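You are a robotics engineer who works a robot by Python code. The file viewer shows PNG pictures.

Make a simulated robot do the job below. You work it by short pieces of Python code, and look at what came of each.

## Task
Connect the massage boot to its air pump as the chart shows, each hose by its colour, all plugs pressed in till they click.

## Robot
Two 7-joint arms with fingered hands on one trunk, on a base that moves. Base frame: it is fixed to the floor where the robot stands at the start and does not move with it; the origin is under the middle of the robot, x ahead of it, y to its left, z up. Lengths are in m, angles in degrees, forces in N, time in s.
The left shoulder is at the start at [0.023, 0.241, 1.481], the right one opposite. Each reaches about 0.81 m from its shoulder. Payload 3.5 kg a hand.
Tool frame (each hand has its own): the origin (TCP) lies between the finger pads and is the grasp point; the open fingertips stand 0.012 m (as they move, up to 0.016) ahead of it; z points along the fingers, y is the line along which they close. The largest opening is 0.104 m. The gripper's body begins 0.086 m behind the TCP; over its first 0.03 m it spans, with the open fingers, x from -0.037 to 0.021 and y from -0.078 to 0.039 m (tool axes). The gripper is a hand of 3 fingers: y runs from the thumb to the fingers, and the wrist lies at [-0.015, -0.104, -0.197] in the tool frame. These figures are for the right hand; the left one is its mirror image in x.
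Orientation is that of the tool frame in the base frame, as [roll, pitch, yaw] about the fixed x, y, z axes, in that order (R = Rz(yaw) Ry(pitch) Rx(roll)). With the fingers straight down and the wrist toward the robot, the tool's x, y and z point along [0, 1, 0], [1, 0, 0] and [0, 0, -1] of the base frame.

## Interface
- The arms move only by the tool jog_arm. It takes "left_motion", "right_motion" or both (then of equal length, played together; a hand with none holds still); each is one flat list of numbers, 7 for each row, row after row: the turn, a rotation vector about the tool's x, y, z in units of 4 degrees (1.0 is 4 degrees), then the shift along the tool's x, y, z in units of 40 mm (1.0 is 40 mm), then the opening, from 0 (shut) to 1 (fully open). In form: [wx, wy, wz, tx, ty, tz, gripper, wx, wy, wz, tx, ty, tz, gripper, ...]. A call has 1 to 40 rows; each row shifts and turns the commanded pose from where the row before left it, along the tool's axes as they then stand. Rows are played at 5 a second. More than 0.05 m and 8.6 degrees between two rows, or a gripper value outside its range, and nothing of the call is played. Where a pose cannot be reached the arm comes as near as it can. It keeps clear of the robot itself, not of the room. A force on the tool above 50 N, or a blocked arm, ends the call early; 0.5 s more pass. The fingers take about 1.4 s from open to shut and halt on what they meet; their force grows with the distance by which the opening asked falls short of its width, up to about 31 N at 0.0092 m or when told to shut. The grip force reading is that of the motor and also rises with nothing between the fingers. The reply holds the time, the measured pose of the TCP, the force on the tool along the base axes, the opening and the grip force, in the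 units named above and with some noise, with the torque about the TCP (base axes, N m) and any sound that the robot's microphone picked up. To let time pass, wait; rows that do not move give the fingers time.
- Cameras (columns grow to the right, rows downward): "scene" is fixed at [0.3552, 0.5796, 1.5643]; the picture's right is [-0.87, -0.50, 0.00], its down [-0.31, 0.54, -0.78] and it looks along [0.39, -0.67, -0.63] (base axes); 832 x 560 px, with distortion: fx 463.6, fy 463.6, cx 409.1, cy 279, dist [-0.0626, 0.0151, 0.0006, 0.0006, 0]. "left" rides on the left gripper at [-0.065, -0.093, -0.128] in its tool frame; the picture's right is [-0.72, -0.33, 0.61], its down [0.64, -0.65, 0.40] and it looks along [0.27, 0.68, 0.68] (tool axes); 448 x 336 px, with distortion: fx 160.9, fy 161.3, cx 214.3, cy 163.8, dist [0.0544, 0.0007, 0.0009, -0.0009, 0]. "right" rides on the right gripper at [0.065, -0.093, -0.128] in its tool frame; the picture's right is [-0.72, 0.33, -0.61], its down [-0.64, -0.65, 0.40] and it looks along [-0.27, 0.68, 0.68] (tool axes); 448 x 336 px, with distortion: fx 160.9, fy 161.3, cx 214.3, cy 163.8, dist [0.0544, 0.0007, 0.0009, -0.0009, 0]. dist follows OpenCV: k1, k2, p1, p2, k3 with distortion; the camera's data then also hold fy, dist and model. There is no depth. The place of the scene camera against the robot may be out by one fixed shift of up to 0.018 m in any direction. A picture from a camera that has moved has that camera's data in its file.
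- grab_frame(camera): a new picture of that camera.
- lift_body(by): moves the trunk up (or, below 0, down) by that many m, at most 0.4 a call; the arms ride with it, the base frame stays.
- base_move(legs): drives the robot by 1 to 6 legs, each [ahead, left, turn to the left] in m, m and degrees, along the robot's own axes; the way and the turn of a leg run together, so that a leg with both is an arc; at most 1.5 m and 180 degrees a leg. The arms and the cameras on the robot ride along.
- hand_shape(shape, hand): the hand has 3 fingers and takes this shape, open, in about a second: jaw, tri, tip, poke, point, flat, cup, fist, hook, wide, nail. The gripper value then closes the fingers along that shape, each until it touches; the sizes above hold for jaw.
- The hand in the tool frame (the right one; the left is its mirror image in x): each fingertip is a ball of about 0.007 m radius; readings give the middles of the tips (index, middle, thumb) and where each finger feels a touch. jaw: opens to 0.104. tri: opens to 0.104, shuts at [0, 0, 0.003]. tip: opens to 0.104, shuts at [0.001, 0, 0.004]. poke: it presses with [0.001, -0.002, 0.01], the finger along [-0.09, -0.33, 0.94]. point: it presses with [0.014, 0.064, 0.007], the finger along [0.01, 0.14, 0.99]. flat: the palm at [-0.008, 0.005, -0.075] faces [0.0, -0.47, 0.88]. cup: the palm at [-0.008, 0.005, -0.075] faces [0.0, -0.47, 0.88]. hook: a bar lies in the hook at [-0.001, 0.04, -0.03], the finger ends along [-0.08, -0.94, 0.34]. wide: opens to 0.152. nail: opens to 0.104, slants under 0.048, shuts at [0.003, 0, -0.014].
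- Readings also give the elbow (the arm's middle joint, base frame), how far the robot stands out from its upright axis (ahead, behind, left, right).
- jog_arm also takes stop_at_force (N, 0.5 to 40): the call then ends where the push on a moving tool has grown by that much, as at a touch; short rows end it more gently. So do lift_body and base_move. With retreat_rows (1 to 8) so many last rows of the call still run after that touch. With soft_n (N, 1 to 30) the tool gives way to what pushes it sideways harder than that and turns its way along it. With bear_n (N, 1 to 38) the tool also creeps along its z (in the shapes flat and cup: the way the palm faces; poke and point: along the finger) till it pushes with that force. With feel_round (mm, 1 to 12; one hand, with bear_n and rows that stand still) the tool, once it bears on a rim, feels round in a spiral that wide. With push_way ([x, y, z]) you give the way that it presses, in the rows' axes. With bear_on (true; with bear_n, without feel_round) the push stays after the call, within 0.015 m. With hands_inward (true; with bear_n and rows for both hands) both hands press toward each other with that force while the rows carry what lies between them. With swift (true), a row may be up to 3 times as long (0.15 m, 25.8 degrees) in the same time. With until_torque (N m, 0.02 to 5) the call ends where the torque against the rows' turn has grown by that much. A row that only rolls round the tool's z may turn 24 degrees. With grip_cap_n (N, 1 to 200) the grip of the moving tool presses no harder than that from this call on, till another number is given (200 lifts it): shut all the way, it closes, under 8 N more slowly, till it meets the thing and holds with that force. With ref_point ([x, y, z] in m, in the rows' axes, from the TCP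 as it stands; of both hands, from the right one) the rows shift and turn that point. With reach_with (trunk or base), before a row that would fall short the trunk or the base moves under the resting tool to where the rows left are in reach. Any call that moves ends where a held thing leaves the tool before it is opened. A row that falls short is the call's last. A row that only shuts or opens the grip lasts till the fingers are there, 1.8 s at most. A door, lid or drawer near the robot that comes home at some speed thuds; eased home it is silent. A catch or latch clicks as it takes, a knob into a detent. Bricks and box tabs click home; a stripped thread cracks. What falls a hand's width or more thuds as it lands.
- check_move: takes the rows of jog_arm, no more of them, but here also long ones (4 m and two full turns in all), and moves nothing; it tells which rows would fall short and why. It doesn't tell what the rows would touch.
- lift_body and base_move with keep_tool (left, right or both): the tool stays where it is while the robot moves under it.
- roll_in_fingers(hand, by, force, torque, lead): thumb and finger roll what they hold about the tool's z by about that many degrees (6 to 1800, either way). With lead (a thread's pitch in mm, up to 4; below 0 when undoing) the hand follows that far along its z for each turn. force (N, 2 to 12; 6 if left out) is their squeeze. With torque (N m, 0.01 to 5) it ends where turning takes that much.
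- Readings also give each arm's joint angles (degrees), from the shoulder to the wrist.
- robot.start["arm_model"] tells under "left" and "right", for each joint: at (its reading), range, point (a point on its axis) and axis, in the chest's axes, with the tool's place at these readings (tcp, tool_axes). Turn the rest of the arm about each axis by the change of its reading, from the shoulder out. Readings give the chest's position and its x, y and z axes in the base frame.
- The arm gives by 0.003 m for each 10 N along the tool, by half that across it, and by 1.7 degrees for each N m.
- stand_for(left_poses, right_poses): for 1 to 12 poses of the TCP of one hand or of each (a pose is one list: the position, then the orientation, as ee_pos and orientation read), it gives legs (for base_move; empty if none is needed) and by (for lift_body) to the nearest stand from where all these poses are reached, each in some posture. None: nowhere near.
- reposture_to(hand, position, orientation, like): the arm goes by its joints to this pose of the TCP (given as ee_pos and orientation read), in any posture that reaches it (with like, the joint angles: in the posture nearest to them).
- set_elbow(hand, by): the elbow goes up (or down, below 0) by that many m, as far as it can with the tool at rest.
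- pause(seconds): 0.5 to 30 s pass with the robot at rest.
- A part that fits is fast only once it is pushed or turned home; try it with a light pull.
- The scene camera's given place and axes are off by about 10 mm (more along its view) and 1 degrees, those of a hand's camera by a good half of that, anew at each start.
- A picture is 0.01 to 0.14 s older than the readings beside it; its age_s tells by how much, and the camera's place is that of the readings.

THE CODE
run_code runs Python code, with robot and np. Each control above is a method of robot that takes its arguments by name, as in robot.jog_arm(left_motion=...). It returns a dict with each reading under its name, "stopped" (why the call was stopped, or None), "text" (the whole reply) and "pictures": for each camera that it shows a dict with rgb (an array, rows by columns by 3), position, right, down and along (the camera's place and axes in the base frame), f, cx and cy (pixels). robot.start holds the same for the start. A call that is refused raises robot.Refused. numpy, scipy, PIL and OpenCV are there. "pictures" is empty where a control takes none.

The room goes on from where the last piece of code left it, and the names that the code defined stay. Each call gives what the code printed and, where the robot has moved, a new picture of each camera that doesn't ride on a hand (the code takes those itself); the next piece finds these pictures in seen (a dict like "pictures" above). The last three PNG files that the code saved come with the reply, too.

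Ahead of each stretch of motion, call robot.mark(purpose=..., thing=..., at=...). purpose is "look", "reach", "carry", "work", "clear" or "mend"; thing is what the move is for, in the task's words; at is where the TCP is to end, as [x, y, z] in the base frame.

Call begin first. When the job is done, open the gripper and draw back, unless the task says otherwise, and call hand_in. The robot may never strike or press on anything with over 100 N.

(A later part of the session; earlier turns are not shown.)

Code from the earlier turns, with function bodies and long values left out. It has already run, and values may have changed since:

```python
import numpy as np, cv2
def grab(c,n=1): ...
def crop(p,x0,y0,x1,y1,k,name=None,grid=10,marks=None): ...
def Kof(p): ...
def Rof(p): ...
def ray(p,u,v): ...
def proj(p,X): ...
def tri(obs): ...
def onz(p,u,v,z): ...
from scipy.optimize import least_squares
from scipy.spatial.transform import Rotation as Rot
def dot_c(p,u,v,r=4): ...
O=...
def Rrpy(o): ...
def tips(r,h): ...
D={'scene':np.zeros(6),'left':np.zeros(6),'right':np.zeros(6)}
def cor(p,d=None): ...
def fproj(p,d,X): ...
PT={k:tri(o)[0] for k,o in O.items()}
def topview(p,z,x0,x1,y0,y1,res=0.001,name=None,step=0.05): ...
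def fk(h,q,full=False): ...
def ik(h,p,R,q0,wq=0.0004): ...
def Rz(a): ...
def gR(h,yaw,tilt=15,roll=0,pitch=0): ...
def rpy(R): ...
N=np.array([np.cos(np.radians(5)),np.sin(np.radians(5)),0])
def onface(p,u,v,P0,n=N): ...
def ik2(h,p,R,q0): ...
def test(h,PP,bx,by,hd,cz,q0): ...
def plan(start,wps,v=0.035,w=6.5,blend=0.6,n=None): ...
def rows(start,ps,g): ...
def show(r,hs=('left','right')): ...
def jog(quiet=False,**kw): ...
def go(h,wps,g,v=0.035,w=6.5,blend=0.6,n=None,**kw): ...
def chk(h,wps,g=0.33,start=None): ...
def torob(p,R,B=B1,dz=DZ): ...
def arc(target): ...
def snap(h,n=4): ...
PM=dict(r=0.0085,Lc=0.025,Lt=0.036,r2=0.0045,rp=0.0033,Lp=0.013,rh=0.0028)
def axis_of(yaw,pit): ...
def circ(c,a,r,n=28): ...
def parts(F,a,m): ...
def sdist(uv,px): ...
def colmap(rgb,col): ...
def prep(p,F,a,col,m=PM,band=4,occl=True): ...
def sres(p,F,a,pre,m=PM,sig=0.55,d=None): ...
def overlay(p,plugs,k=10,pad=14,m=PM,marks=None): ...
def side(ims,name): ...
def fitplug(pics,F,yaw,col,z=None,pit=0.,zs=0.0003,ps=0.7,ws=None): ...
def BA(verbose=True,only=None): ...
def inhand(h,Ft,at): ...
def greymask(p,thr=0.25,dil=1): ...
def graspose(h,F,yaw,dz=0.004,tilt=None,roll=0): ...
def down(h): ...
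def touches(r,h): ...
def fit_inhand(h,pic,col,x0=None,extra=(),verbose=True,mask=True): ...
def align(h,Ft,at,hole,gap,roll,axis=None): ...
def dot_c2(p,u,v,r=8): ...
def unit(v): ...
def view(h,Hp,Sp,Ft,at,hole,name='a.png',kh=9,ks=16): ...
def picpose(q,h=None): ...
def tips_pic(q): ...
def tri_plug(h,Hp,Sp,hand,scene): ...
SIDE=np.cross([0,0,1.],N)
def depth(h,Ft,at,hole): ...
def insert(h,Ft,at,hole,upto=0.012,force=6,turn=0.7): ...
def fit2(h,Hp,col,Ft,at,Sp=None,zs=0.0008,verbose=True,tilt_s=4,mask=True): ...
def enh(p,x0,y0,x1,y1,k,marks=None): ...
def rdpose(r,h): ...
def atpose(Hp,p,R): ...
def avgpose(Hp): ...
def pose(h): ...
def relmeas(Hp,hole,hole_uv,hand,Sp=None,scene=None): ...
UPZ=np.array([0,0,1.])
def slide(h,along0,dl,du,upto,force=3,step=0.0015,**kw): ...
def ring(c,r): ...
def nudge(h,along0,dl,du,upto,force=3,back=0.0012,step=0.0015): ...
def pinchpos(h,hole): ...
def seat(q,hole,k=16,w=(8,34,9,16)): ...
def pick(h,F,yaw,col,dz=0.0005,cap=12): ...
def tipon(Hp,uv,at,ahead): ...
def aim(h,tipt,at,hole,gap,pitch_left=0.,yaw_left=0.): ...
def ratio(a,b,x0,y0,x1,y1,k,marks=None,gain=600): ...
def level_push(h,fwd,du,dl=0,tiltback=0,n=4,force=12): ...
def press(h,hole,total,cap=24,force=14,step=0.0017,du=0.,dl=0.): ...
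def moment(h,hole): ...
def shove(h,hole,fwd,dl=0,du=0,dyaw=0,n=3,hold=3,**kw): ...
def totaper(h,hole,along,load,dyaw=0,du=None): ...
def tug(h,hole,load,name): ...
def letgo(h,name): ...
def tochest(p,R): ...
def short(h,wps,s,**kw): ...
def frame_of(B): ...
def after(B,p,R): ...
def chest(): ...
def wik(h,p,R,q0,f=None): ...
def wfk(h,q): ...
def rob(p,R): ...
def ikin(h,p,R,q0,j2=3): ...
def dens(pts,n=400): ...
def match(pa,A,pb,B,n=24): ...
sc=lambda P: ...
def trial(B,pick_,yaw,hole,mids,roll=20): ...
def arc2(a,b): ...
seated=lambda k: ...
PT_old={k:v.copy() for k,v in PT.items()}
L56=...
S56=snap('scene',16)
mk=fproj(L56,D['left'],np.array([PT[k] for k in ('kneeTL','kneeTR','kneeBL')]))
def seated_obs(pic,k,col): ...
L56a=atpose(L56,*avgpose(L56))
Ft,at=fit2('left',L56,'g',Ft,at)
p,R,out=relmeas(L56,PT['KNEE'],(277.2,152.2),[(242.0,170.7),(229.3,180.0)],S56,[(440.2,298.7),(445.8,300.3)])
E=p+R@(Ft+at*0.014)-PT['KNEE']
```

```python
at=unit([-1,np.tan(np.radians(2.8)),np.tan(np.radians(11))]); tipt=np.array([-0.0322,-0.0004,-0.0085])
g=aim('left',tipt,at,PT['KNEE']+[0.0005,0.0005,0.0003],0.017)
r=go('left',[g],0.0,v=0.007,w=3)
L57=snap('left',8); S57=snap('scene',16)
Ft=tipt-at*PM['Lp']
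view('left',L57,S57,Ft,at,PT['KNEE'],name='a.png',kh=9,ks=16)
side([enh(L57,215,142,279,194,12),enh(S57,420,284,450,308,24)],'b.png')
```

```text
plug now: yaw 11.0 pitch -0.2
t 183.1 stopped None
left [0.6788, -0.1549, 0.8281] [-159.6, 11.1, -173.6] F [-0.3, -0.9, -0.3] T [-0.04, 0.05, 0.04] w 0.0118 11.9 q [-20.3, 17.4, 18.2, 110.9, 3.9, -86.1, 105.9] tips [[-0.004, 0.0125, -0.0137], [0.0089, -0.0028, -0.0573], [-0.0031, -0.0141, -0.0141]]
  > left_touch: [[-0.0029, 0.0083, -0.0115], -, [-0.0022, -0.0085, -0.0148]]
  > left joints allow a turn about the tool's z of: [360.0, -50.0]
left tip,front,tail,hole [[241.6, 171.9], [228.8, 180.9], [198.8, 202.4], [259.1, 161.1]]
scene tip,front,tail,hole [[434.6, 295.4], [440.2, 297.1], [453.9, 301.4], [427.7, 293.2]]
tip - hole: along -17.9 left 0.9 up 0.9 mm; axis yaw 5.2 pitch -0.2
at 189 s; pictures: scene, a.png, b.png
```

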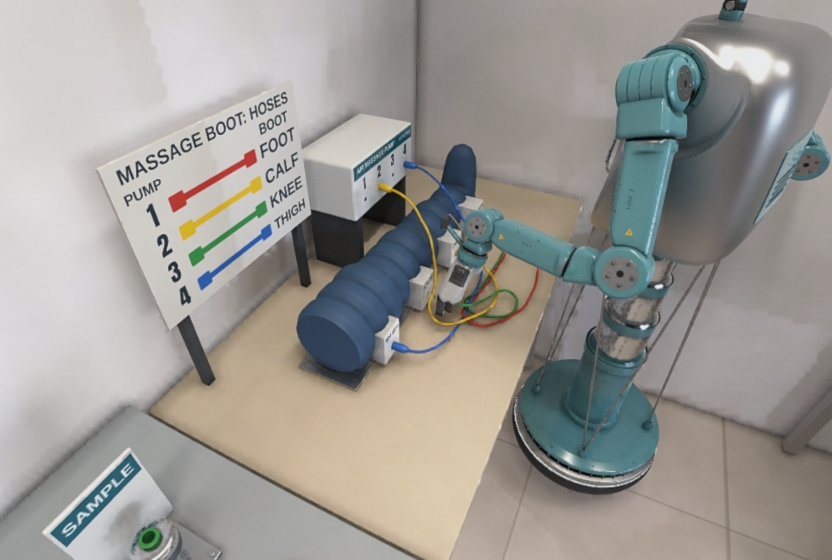

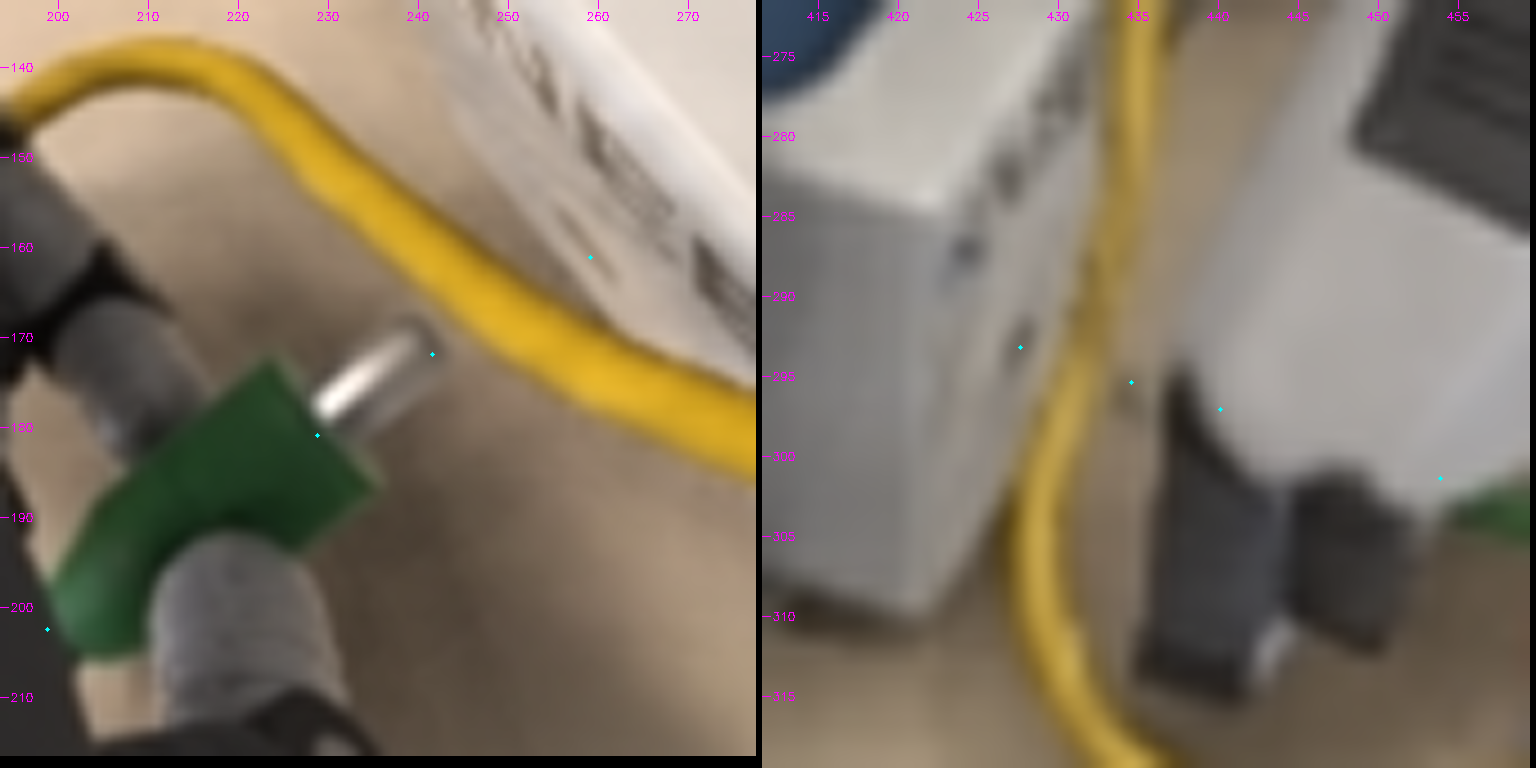

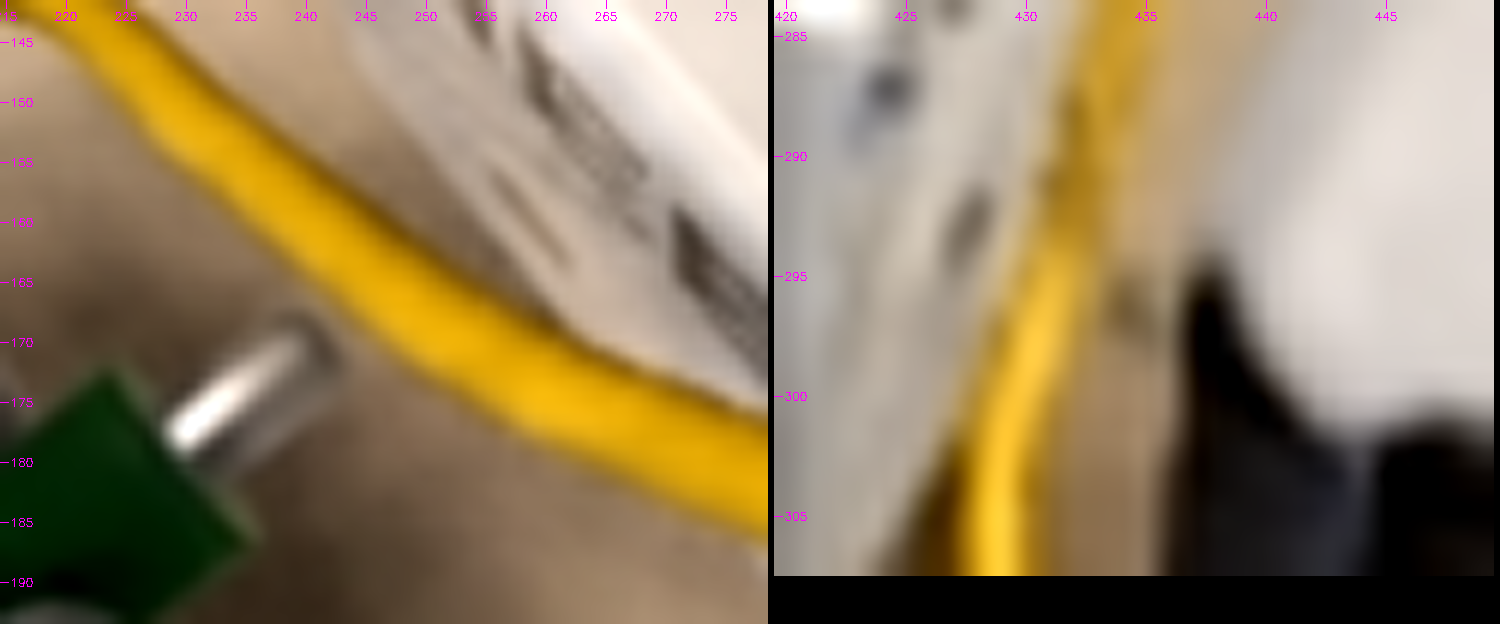

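```python
Ft,at=fit2('left',L57,'g',Ft,at)
p,R,out=relmeas(L57,PT['KNEE'],(258.8,159.9),[(241.0,169.6)],S57,[(434.0,296.0)])
E=p+R@(Ft+at*0.014)-PT['KNEE']; print('tip by hand fit',np.array([E@N,E@SIDE,E[2]])*1e3, 'axis',np.degrees(np.arctan2((R@at)[1],(R@at)[0])),np.degrees(np.arcsin((R@at)[2])))
side([overlay(L57,[(lambda p,R:(p+R@Ft,R@at))(*picpose(L57))],k=12,pad=12)],'a.png')
```

```text
F [-0.0175 -0.0002 -0.0112] yaw 4.3 tilt 10.9 ahead of pinch 14.3
pose shift [ 0.3614 -0.3062 -0.049 ]
along,left,up [-17.6921   2.2272  -0.1725] tool [-0.0319  0.0015 -0.0081] [array([0.1, 0. ]), array([ 0.2, -0.3])]
pinch [-46.7242   1.3688   0.4808]
tip by hand fit [-18.472    1.7074   0.3512] axis 6.649410618531381 -0.5717409396918381
at 189 s; pictures: a.png
```

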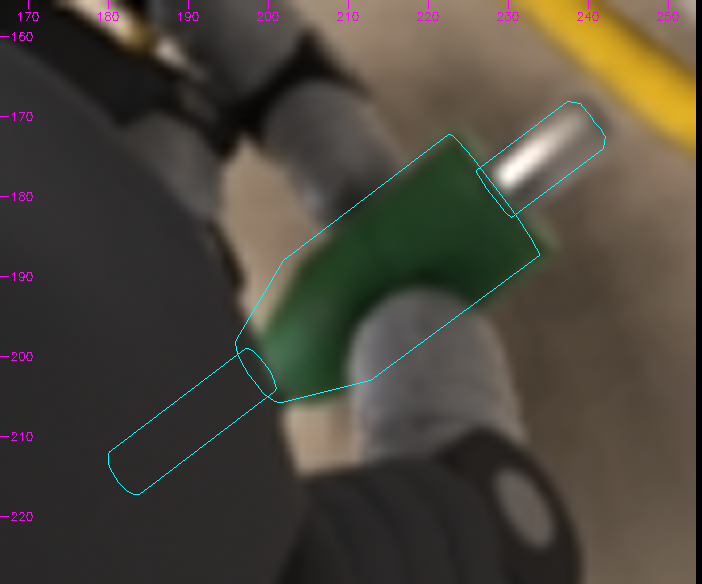

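```python
def slide2(h,tipt,along0,dl,du,upto,dyaw=0,dpitch=0,force=4,step=0.0015):
    s=pose(h); p,R=s; t0=p+R@tipt; ps=[]; c=dl*SIDE+du*UPZ
    rot=lambda f:Rz(dyaw*f)@Rot.from_rotvec(-SIDE*np.radians(dpitch*f)).as_matrix()@R
    n=max(2,int(np.ceil((-0.003-along0)/0.004)))
    for i in range(1,n+1):
        f=i/n; f2=min(1,i/max(n-1,1)); R2=rot(f2); ps.append((t0+N*(-0.003-along0)*f+c*f2-R2@tipt,R2))
    d=-0.003
    while d<upto-1e-6:
        d=min(d+step,upto); ps.append((t0+N*(d-along0)+c-R2@tipt,R2))
    r=jog(**{h+'_motion':rows(s,ps,0.0)},stop_at_force=force)
    p2,R2=pose(h); e=p2+R2@tipt-t0; print('tip now about: depth %.1f mm, moved left %.1f up %.1f'%((along0+e@N)*1e3,e@SIDE*1e3,e[2]*1e3)); return r
H=PT['KNEE']; tipt=np.array([-0.032,0.0013,-0.0083])
robot.mark(purpose='work',thing='green plug into the boot socket KNEE',at=[float(v) for v in pose('left')[0]+N*0.032])
r=slide2('left',tipt,-0.0177,-0.002,0.0,0.008,dyaw=-1.5)
print(pinchpos('left',H)); moment('left',H)
L58=snap('left',4); S58=snap('scene',6)
side([crop(L58,185,135,275,215,9),seat(S58,H,k=12,w=(10,38,12,22))],'a.png')
```

```text
t 194.5 stopped stopped in row 10 (left hand): the force on the tool changed by as much as was asked; the commanded pose now lies on the row's line, as far along as the tool got
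left [0.6971, -0.1542, 0.8268] [-159.5, 10.8, -174.8] F [-1.0, -1.3, 0.2] T [0.02, -0.03, 0.07] w 0.011 11.9 q [-17.2, 18.6, 17.6, 107.9, 4.4, -86.1, 104.4] tips [[-0.0044, 0.0117, -0.0136], [0.0096, -0.0021, -0.0581], [-0.0026, -0.0147, -0.0143]]
  > left_touch: [[-0.0029, 0.0074, -0.0108], -, [-0.0023, -0.0091, -0.0116]]
  > left joints allow a turn about the tool's z of: [360.0, -90.0]
  > stopped in row 10 (left hand): the force on the tool changed by as much as was asked; the commanded pose now lies on the row's line, as far along as the tool got
tip now about: depth 0.0 mm, moved left -1.9 up -1.0
[-29.4269  -0.1372  -0.0825]
push 1.1 side -1.2 up 0.2 | moment about pin: pitch -0.009 yaw 0.107
at 194 s; pictures: scene, a.png
```

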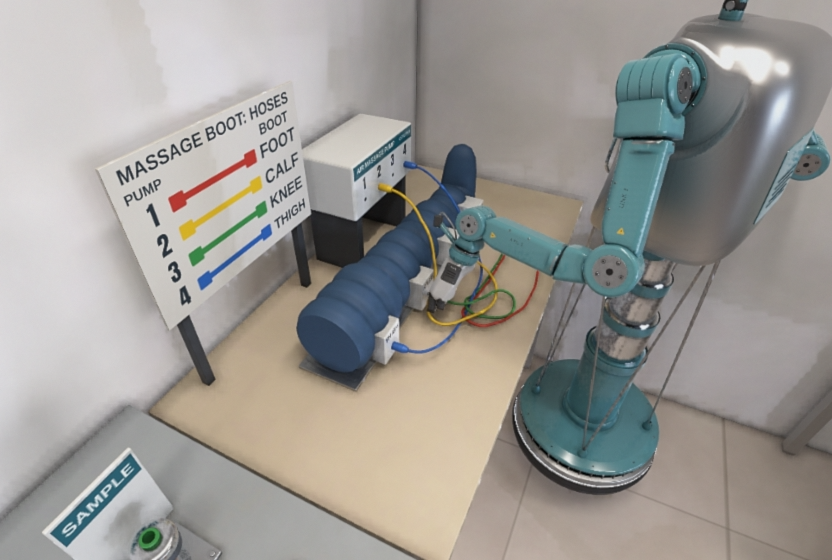

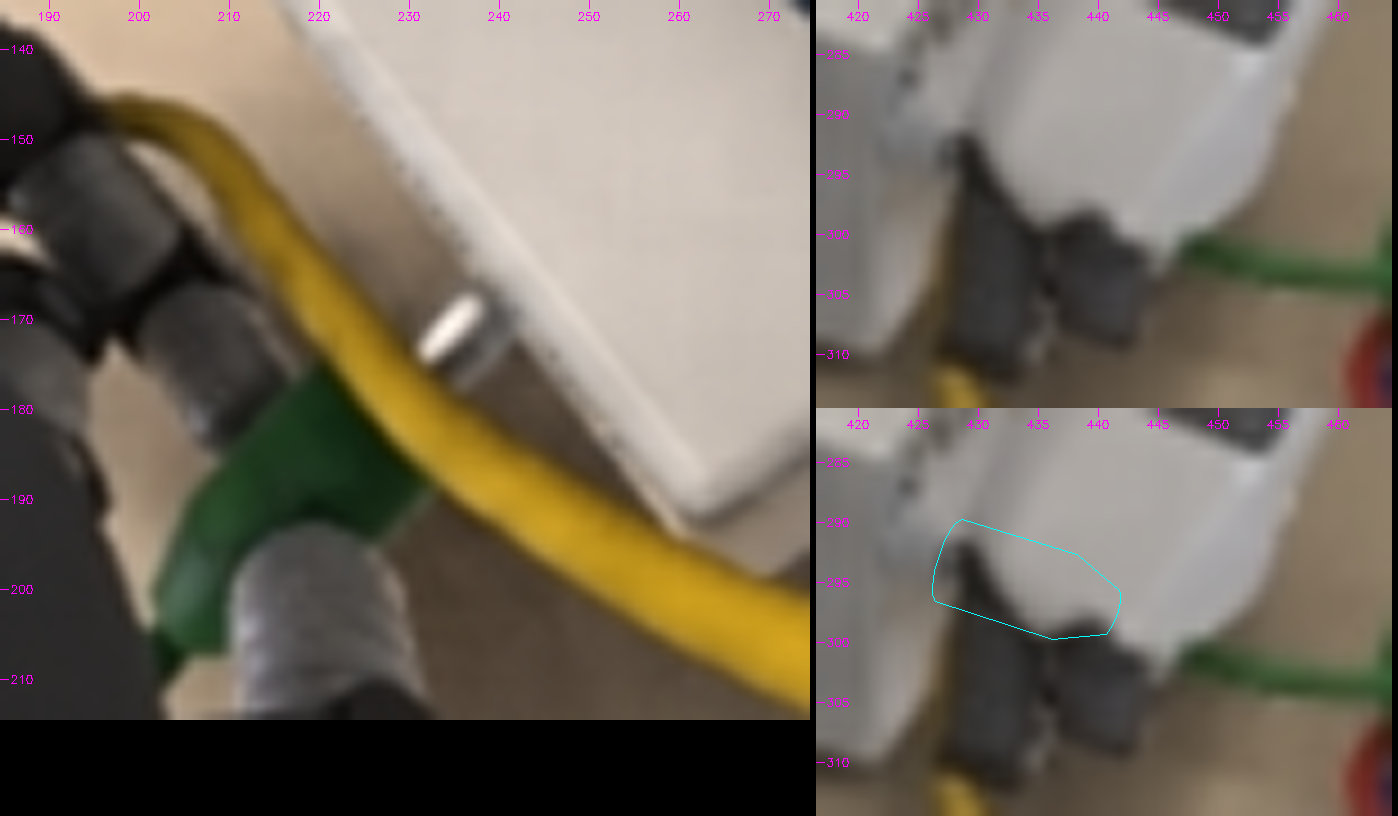

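```python
L58=snap('left',12)
def mask2(p,thr=0.24):
    rgb=p['rgb']; sat=(rgb.max(2)-rgb.min(2))/(rgb.max(2)+1); yel=(rgb[...,0]>rgb[...,2]*2.2)&(rgb[...,1]>rgb[...,2]*1.8)&(rgb[...,0]>rgb[...,1])
    p['mask']=cv2.dilate(((sat<thr)|yel).astype(np.uint8),np.ones((3,3),np.uint8))>0
mask2(L58)
a0=unit([-1,np.tan(np.radians(12)),np.tan(np.radians(11))])
Ft,at=fit2('left',L58,'g',np.array([-0.017,0.002,-0.010]),a0,mask=False,tilt_s=8)
p,R=avgpose(L58); E=p+R@(Ft+at*0.014)-H; print('tip by hand fit',np.array([E@N,E@SIDE,E[2]])*1e3, 'axis',np.degrees(np.arctan2((R@at)[1],(R@at)[0])),np.degrees(np.arcsin((R@at)[2])))
La=atpose(L58,p,R); mk=fproj(La,D['left'],np.array([H,PT['kneeTL'],PT['kneeTR']])); print(mk)
side([overlay(L58,[(lambda p,R:(p+R@Ft,R@at))(*picpose(L58))],k=11,pad=8,marks=mk),enh(L58,195,155,255,215,13)],'a.png')
side([crop(L57,150,60,330,230,4,grid=20,marks=fproj(atpose(L57,*avgpose(L57)),D['left'],np.array([H,PT['kneeTL'],PT['kneeTR']]))),crop(L58,150,60,330,230,4,grid=20,marks=mk)],'b.png')
```

```text
F [-0.0172  0.0008 -0.0113] yaw 12.8 tilt 9.8 ahead of pinch 14.1
tip by hand fit [-1.5088  3.1645 -1.3933] axis 13.560198474181767 -2.6416898369146034
[[241.5142 169.7276]
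 [205.6586 116.3438]
 [265.2452 191.3403]]
at 194 s; pictures: a.png, b.png
```

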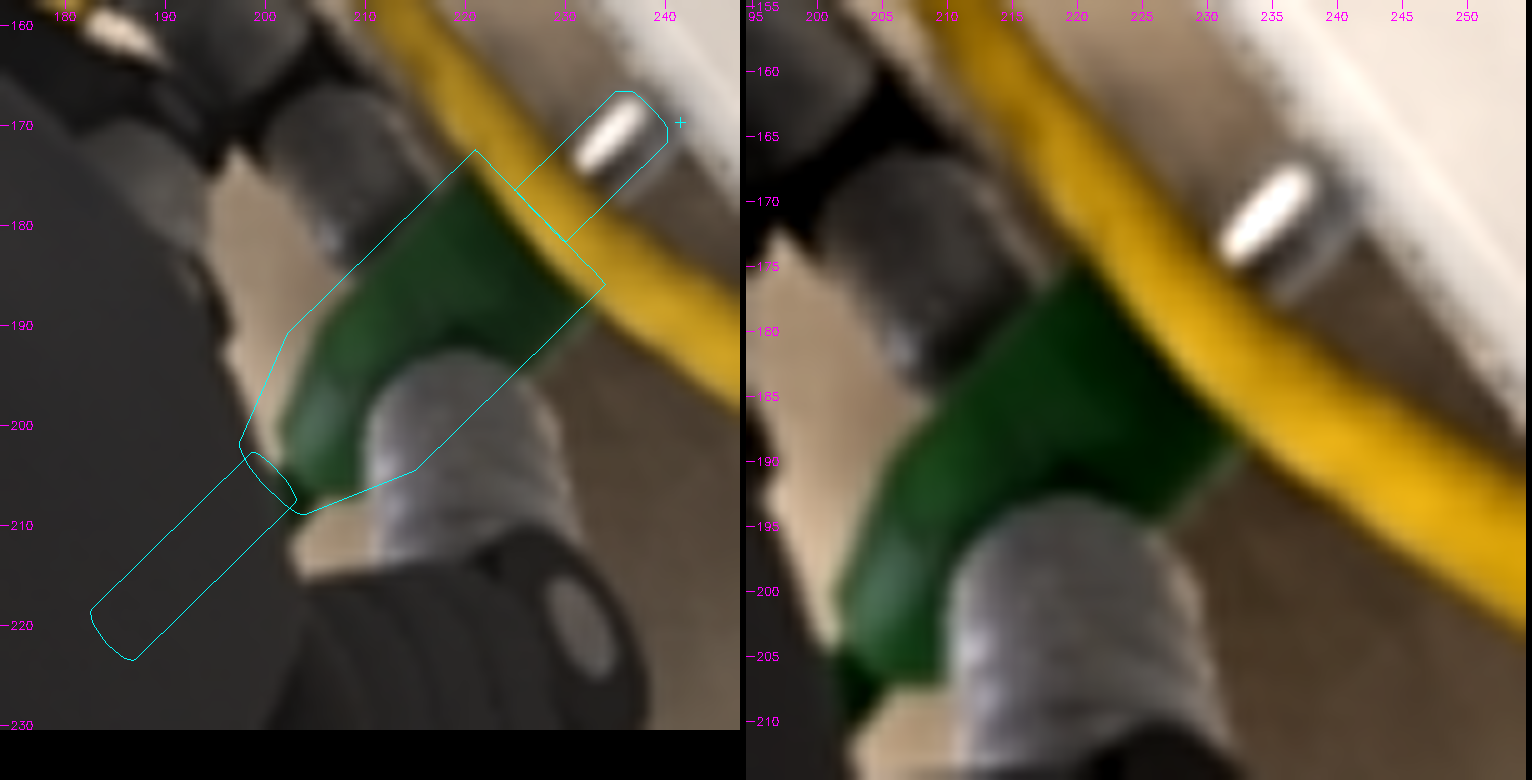

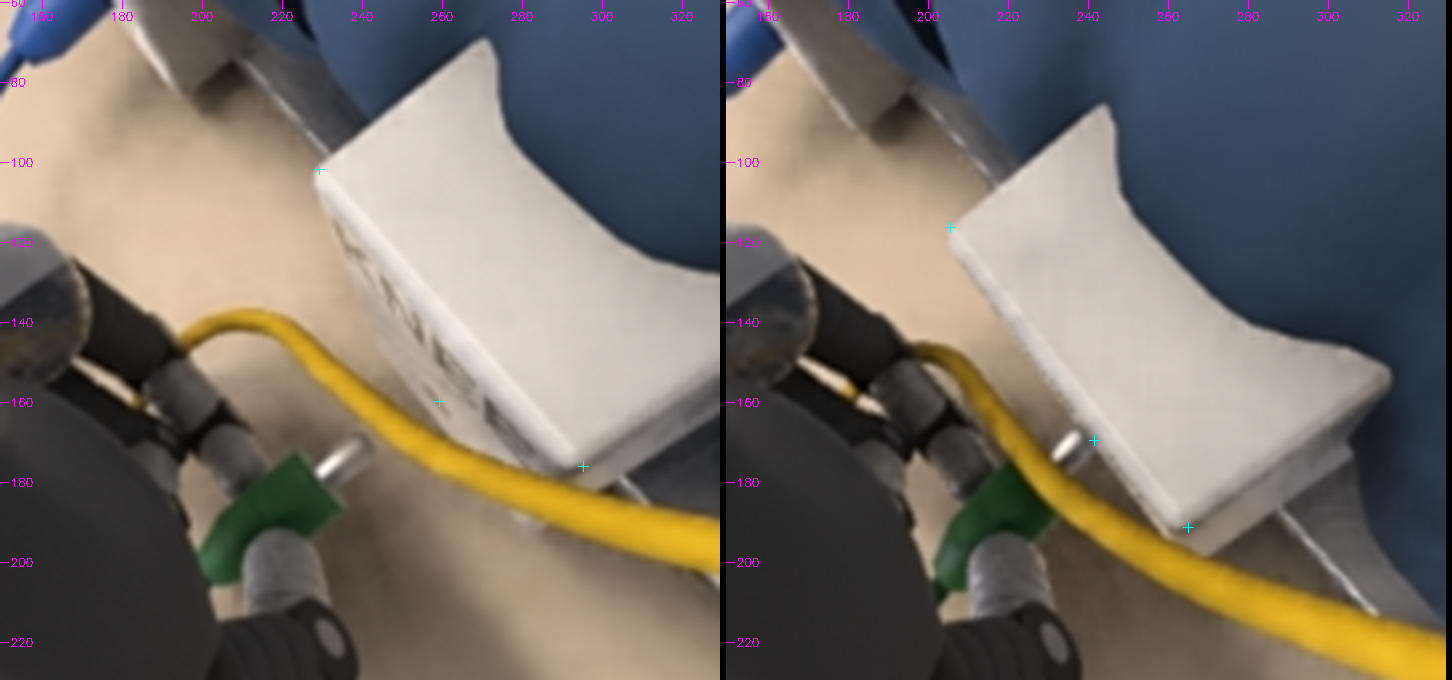

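```python
def nudge2(h,tipt,along0,dl,du,upto,dyaw=0,dpitch=0,force=4,back=0.0015,step=0.0015,**kw):
    s=pose(h); p,R=s; t0=p+R@tipt; c=dl*SIDE+du*UPZ
    rot=lambda f:Rz(dyaw*f)@Rot.from_rotvec(-SIDE*np.radians(dpitch*f)).as_matrix()@R
    fs=(0.3,0.7,1,1) if abs(dyaw)+abs(dpitch)>3 else (0.4,1)
    ps=[(t0-back*N+f*c-rot(f)@tipt,rot(f)) for f in fs]; d=along0-back; R2=rot(1)
    while d<upto-1e-6:
        d=min(d+step,upto); ps.append((t0+N*(d-along0)+c-R2@tipt,R2))
    r=jog(**{h+'_motion':rows(s,ps,0.0)},stop_at_force=force,**kw)
    p2,R2=pose(h); e=p2+R2@tipt-t0; print('tip now about: depth %.1f mm, moved left %.1f up %.1f'%((along0+e@N)*1e3,e@SIDE*1e3,e[2]*1e3)); return r
tipt=np.array([-0.0315,0.0032,-0.0088])
r=nudge2('left',tipt,0.0,-0.0024,0.0011,0.008,dyaw=-6,dpitch=1,force=4.5,grip_cap_n=15)
print(pinchpos('left',H)); moment('left',H)
L59=snap('left',6); S59=snap('scene',6)
side([crop(L59,185,135,275,215,9,marks=fproj(atpose(L59,*avgpose(L59)),D['left'],np.array([H,H-0.034*N]))),seat(S59,H,k=12,w=(10,38,12,22))],'a.png')
```

```text
t 196.9 stopped stopped in row 10 (left hand): the force on the tool changed by as much as was asked; the commanded pose now lies on the row's line, as far along as the tool got
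left [0.6996, -0.1522, 0.8287] [-159.6, 11.8, 179.1] F [-0.4, 0.7, -0.6] T [-0.01, 0.0, 0.05] w 0.0107 15.0 q [-18.6, 20.3, 17.6, 108.1, 6.7, -82.7, 100.1] tips [[-0.0031, 0.0115, -0.013], [0.0096, -0.0021, -0.0581], [-0.0026, -0.0147, -0.0143]]
  > left_touch: [[-0.0025, 0.0088, -0.011], -, [-0.0012, -0.0085, -0.0105]]
  > left joints allow a turn about the tool's z of: [360.0, -100.0]
  > stopped in row 10 (left hand): the force on the tool changed by as much as was asked; the commanded pose now lies on the row's line, as far along as the tool got
tip now about: depth 3.6 mm, moved left -2.7 up 1.9
[-26.604    0.0302   0.9206]
push 0.3 side 0.7 up -0.6 | moment about pin: pitch -0.013 yaw 0.026
at 197 s; pictures: scene, a.png
```

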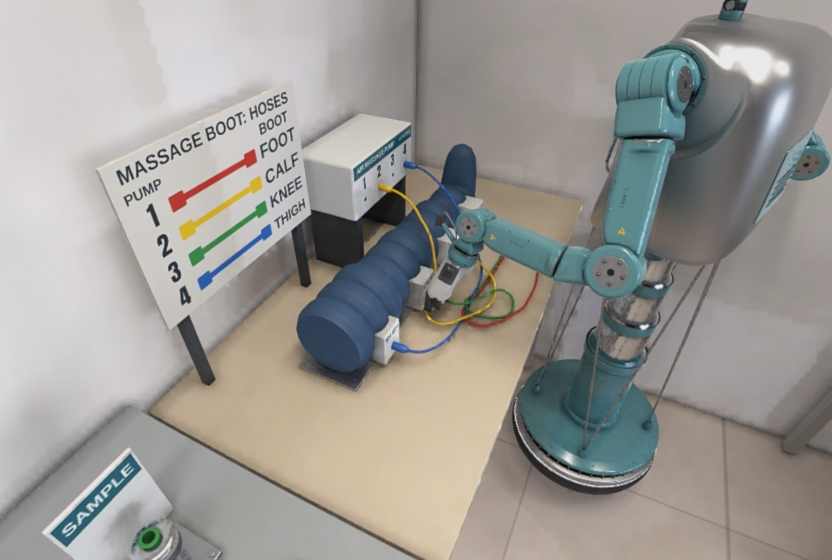

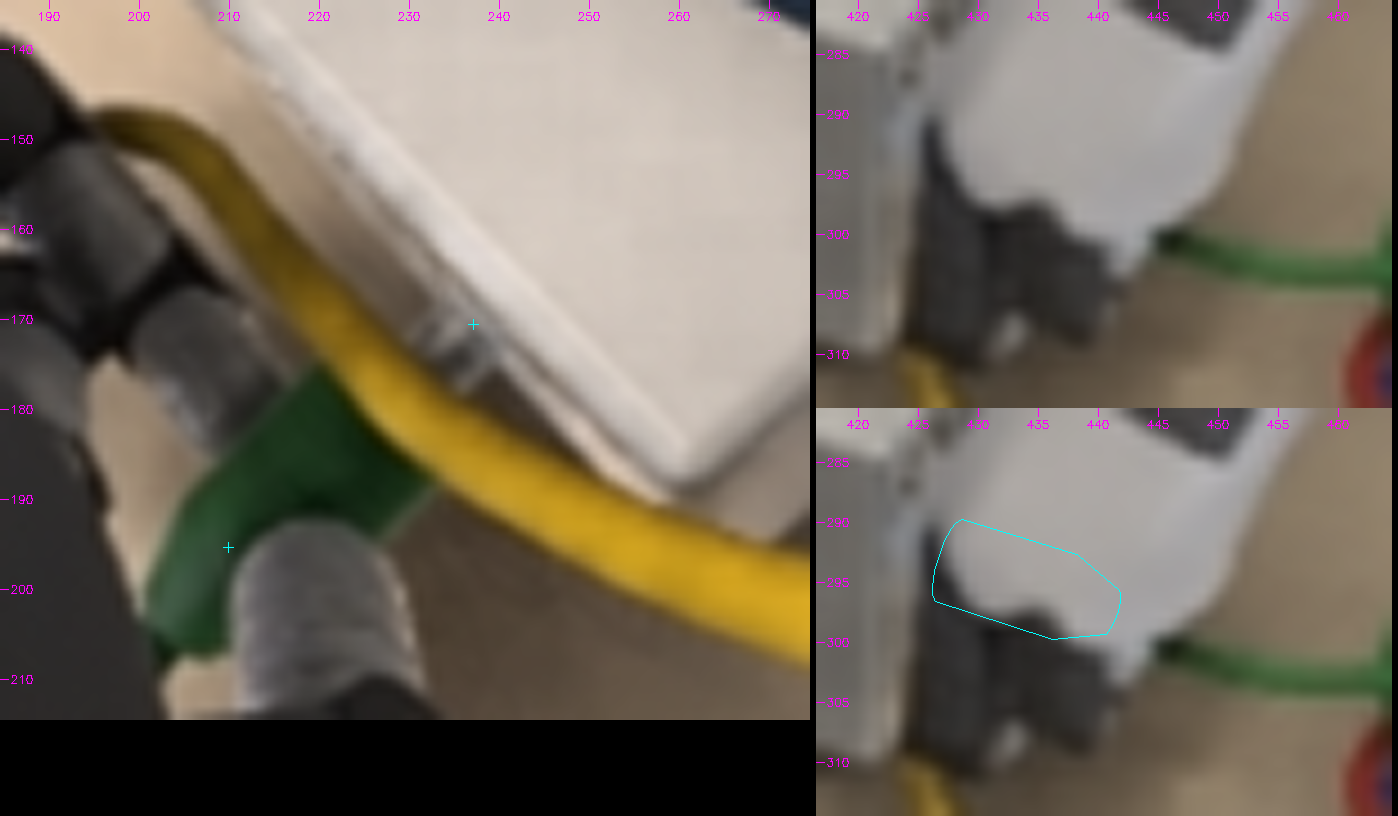

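```python
r=shove('left',H,0.011,dl=0.0,du=-0.0004,dyaw=4.5,n=6,hold=2,grip_cap_n=22,stop_at_force=15)
print(r.get('heard'))
L60=snap('left',6); S60=snap('scene',6)
side([crop(L60,175,135,265,215,9,marks=fproj(atpose(L60,*avgpose(L60)),D['left'],np.array([H,H-0.034*N]))),seat(S60,H,k=12,w=(10,38,12,22))],'a.png')
```

```text
t 198.7 stopped None
left [0.7029, -0.1505, 0.8258] [-159.7, 11.9, -176.4] F [-15.1, -1.1, -0.5] T [0.0, -0.16, 0.12] w 0.0096 21.4 q [-16.4, 19.0, 17.8, 106.5, 4.5, -84.3, 102.9] tips [[-0.0031, 0.0115, -0.013], [0.0096, -0.0021, -0.0581], [0.0004, -0.014, -0.0148]]
  > left_mean force: [-14.23, -1.13, 0.38]
  > left_touch: [[-0.001, 0.0079, -0.0101], -, [0.0019, -0.0088, -0.0111]]
  > right_mean force: [0.07, -0.08, -0.17]
  > left joints allow a turn about the tool's z of: [360.0, -90.0]
pinch [-24.6481   2.8707  -1.3561]
push 14.3 side 0.1 up 0.4 | moment about pin: pitch 0.062 yaw 0.105
None
at 199 s; pictures: scene, a.png
```

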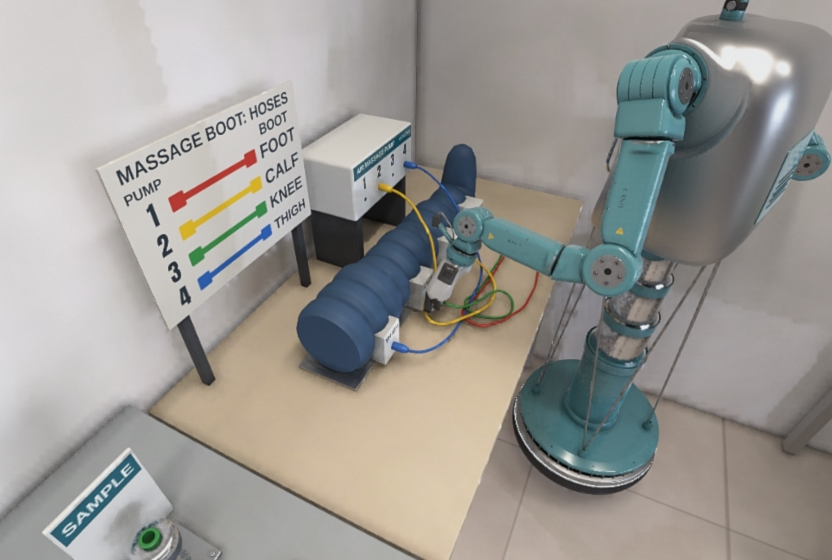

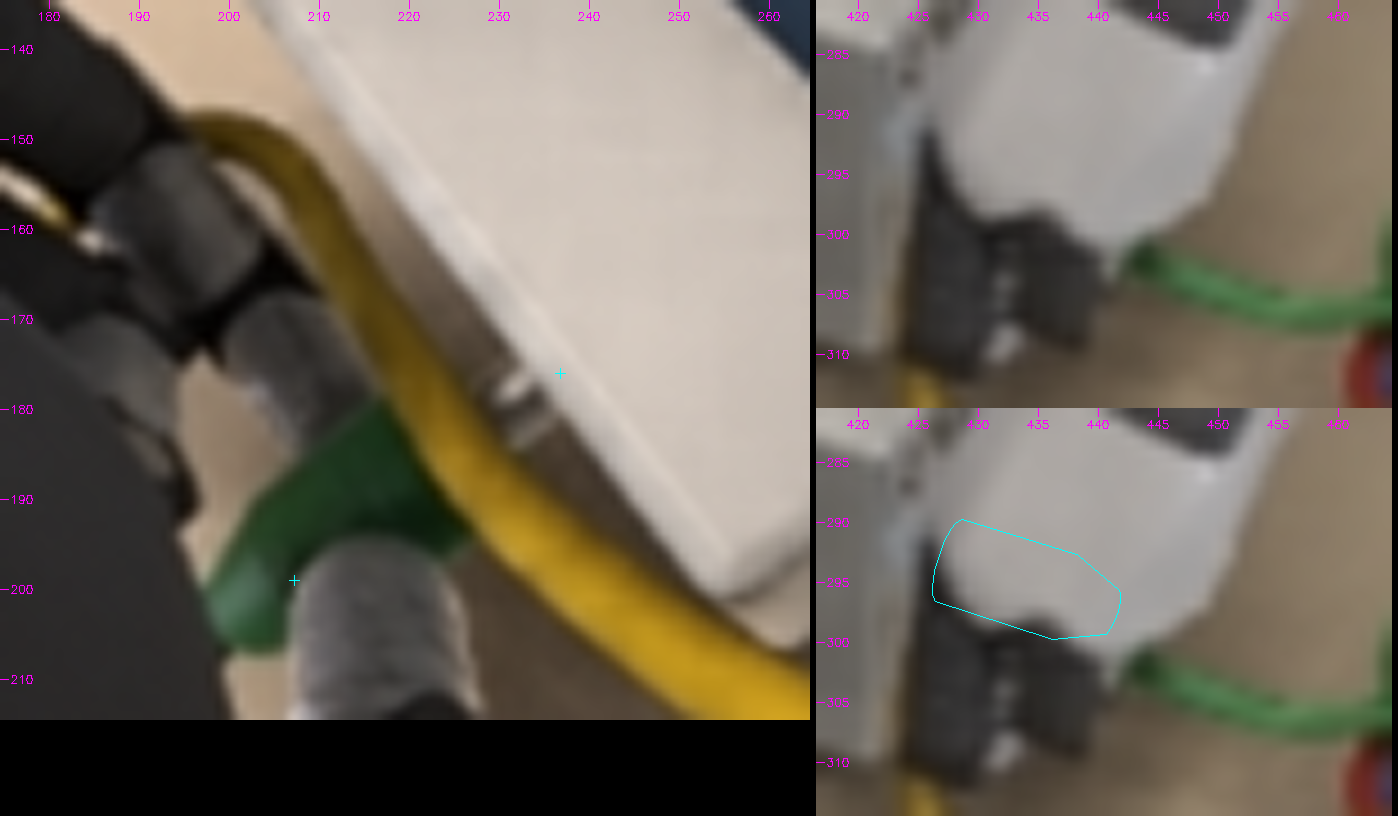

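```python
r=shove('left',H,0.002,dl=-0.0032,du=0.0022,dyaw=0,n=3,hold=3)
print(r.get('heard'))
L60=snap('left',6); S60=snap('scene',6)
side([crop(L60,175,135,265,215,9,marks=fproj(atpose(L60,*avgpose(L60)),D['left'],np.array([H,H-0.034*N]))),seat(S60,H,k=12,w=(10,38,12,22))],'a.png')
```

```text
t 199.9 stopped None
left [0.7067, -0.152, 0.8312] [-159.7, 11.8, -176.2] F [-12.8, 2.7, -0.6] T [-0.04, -0.11, 0.16] w 0.0097 22.2 q [-15.9, 19.0, 17.7, 107.0, 4.3, -85.2, 103.0] tips [[-0.0031, 0.0115, -0.013], [0.0096, -0.0021, -0.0581], [-0.0002, -0.0139, -0.0144]]
  > left_mean force: [-12.8, 2.24, -0.33]
  > left_touch: [[-0.0028, 0.0083, -0.0124], -, [0.0008, -0.0098, -0.0119]]
  > right_mean force: [0.12, 0.26, 0.28]
  > left joints allow a turn about the tool's z of: [360.0, -90.0]
pinch [-20.9679   1.0062   2.5269]
push 12.6 side 3.3 up -0.3 | moment about pin: pitch 0.022 yaw 0.047
None
at 200 s; pictures: scene, a.png
```

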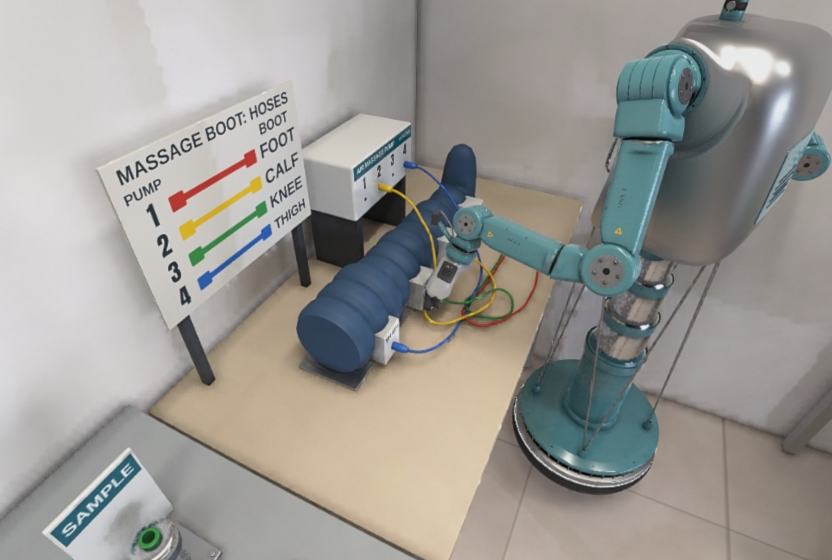

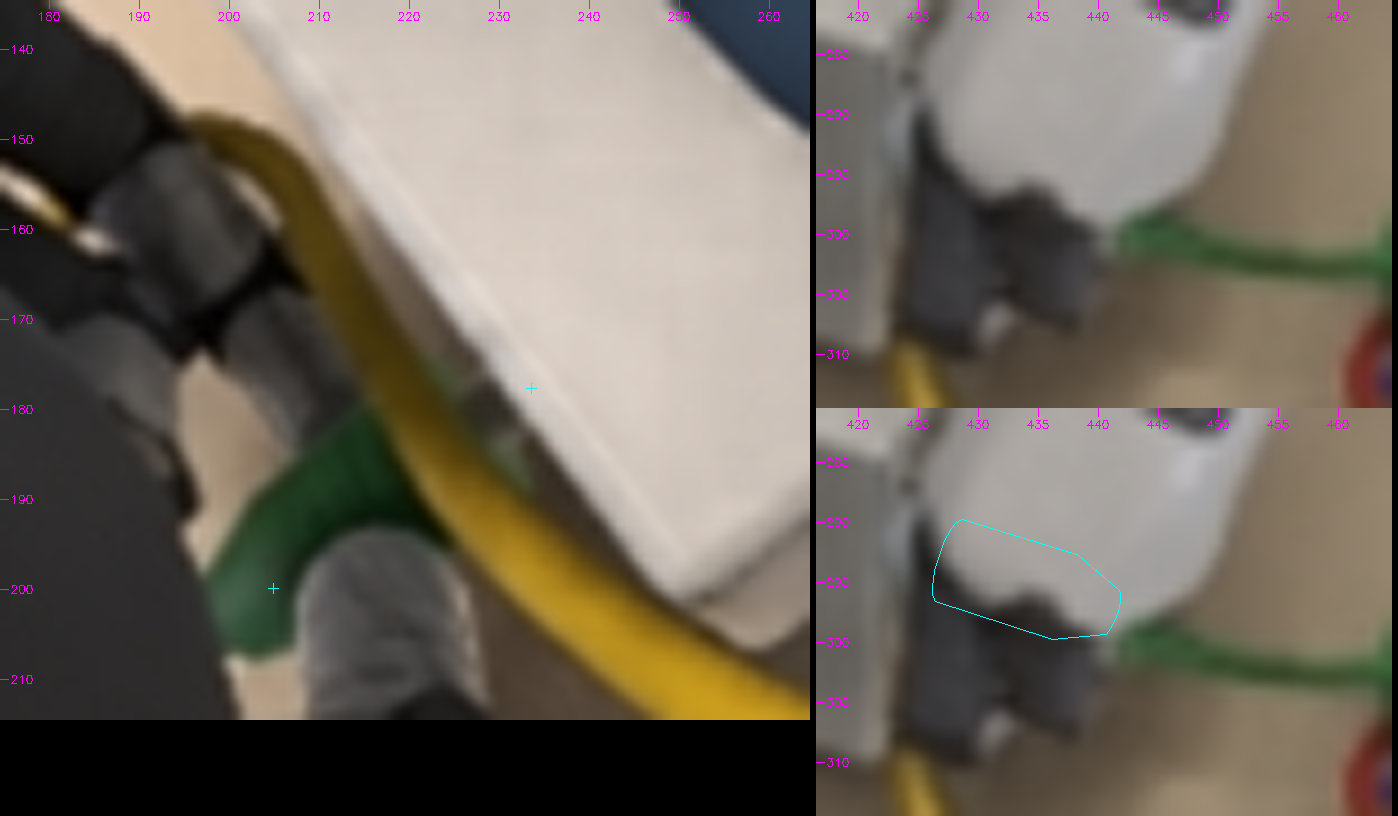

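```python
r=shove('left',H,0.012,dl=0.0003,du=-0.0003,dyaw=3,n=6,hold=2,grip_cap_n=30,stop_at_force=15)
print(r.get('heard'))
L60=snap('left',6); S60=snap('scene',6)
side([crop(L60,175,135,265,215,9,marks=fproj(atpose(L60,*avgpose(L60)),D['left'],np.array([H,H-0.034*N]))),seat(S60,H,k=12,w=(10,38,12,22))],'a.png')
```

```text
t 201.7 stopped None
left [0.7119, -0.1522, 0.8289] [-159.6, 11.8, -172.8] F [-26.8, -0.6, 2.5] T [-0.01, -0.25, 0.24] w 0.0099 30.2 q [-13.6, 18.3, 17.8, 105.1, 3.1, -86.5, 104.8] tips [[-0.0025, 0.0135, -0.013], [0.0096, -0.0021, -0.0581], [0.0035, -0.0132, -0.016]]
  > left_mean force: [-26.19, -1.19, 3.24]
  > left_touch: [[-0.0024, 0.0082, -0.0114], -, [0.0043, -0.0078, -0.0133]]
  > right_mean force: [-0.33, 0.18, 0.31]
  > left joints allow a turn about the tool's z of: [360.0, -60.0]
pinch [-18.5635   1.0883   0.8109]
push 26.2 side 1.1 up 3.2 | moment about pin: pitch 0.137 yaw 0.115
None
at 202 s; pictures: scene, a.png
```

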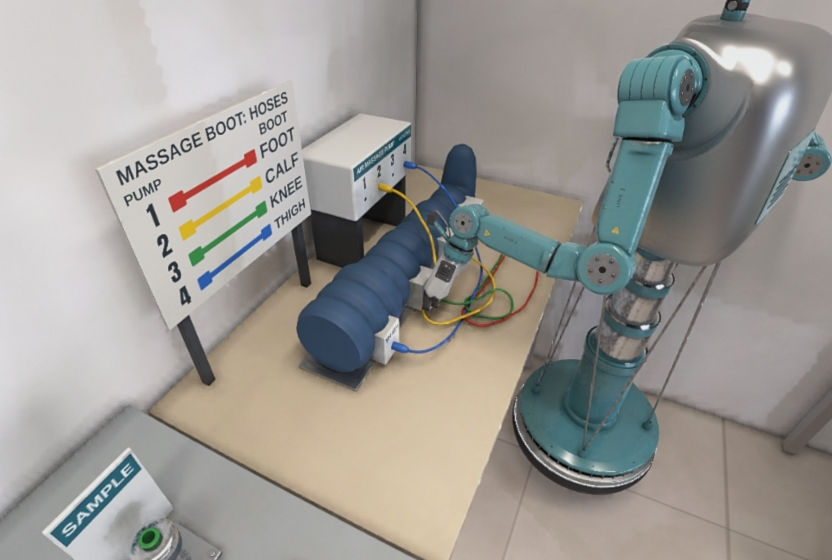

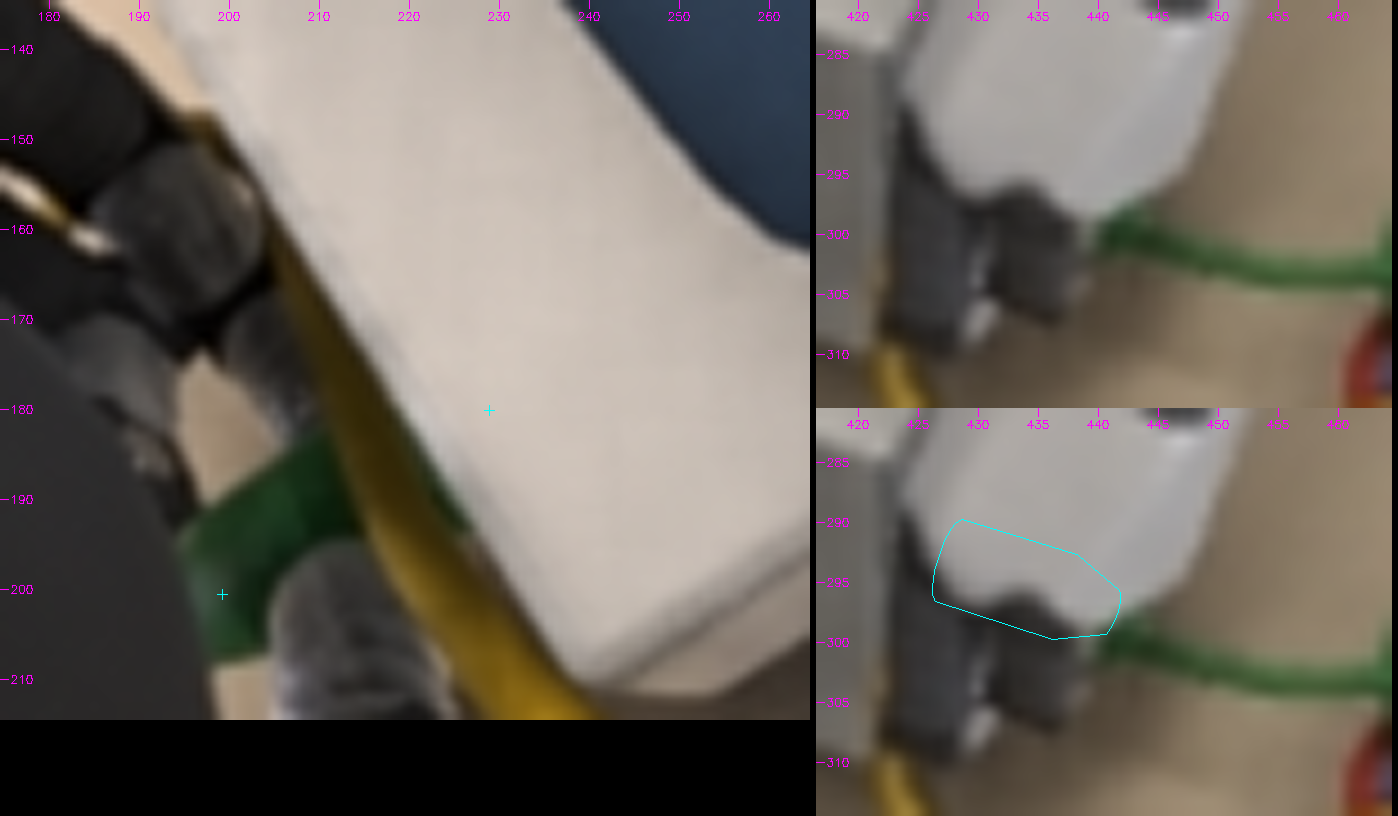

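```python
r=shove('left',H,0.005,dl=0.0,du=0.0022,dyaw=2,n=4,hold=3,stop_at_force=10)
print(r.get('heard'))
L60=snap('left',6); S60=snap('scene',6)
side([crop(L60,175,135,265,215,9,marks=fproj(atpose(L60,*avgpose(L60)),D['left'],np.array([H,H-0.034*N]))),seat(S60,H,k=12,w=(10,38,12,22))],'a.png')
```

```text
t 203.3 stopped None
left [0.7191, -0.1522, 0.8303] [-159.6, 11.5, -171.2] F [-22.8, -2.3, 0.7] T [-0.02, -0.18, 0.29] w 0.0099 29.7 q [-12.0, 18.1, 17.8, 104.3, 2.4, -87.8, 105.7] tips [[-0.0025, 0.0135, -0.013], [0.0096, -0.0021, -0.0581], [0.0009, -0.0129, -0.0165]]
  > left_mean force: [-22.99, -1.32, 0.3]
  > left_touch: [[-0.0021, 0.0089, -0.0111], -, [0.0036, -0.0071, -0.0132]]
  > right_mean force: [-0.43, 0.18, -0.15]
  > left joints allow a turn about the tool's z of: [360.0, -90.0]
  > heard: snap
pinch [-10.7634   1.4117   3.3076]
push 23.0 side 0.7 up 0.3 | moment about pin: pitch 0.063 yaw 0.193
snap
at 203 s; pictures: scene, a.png
```

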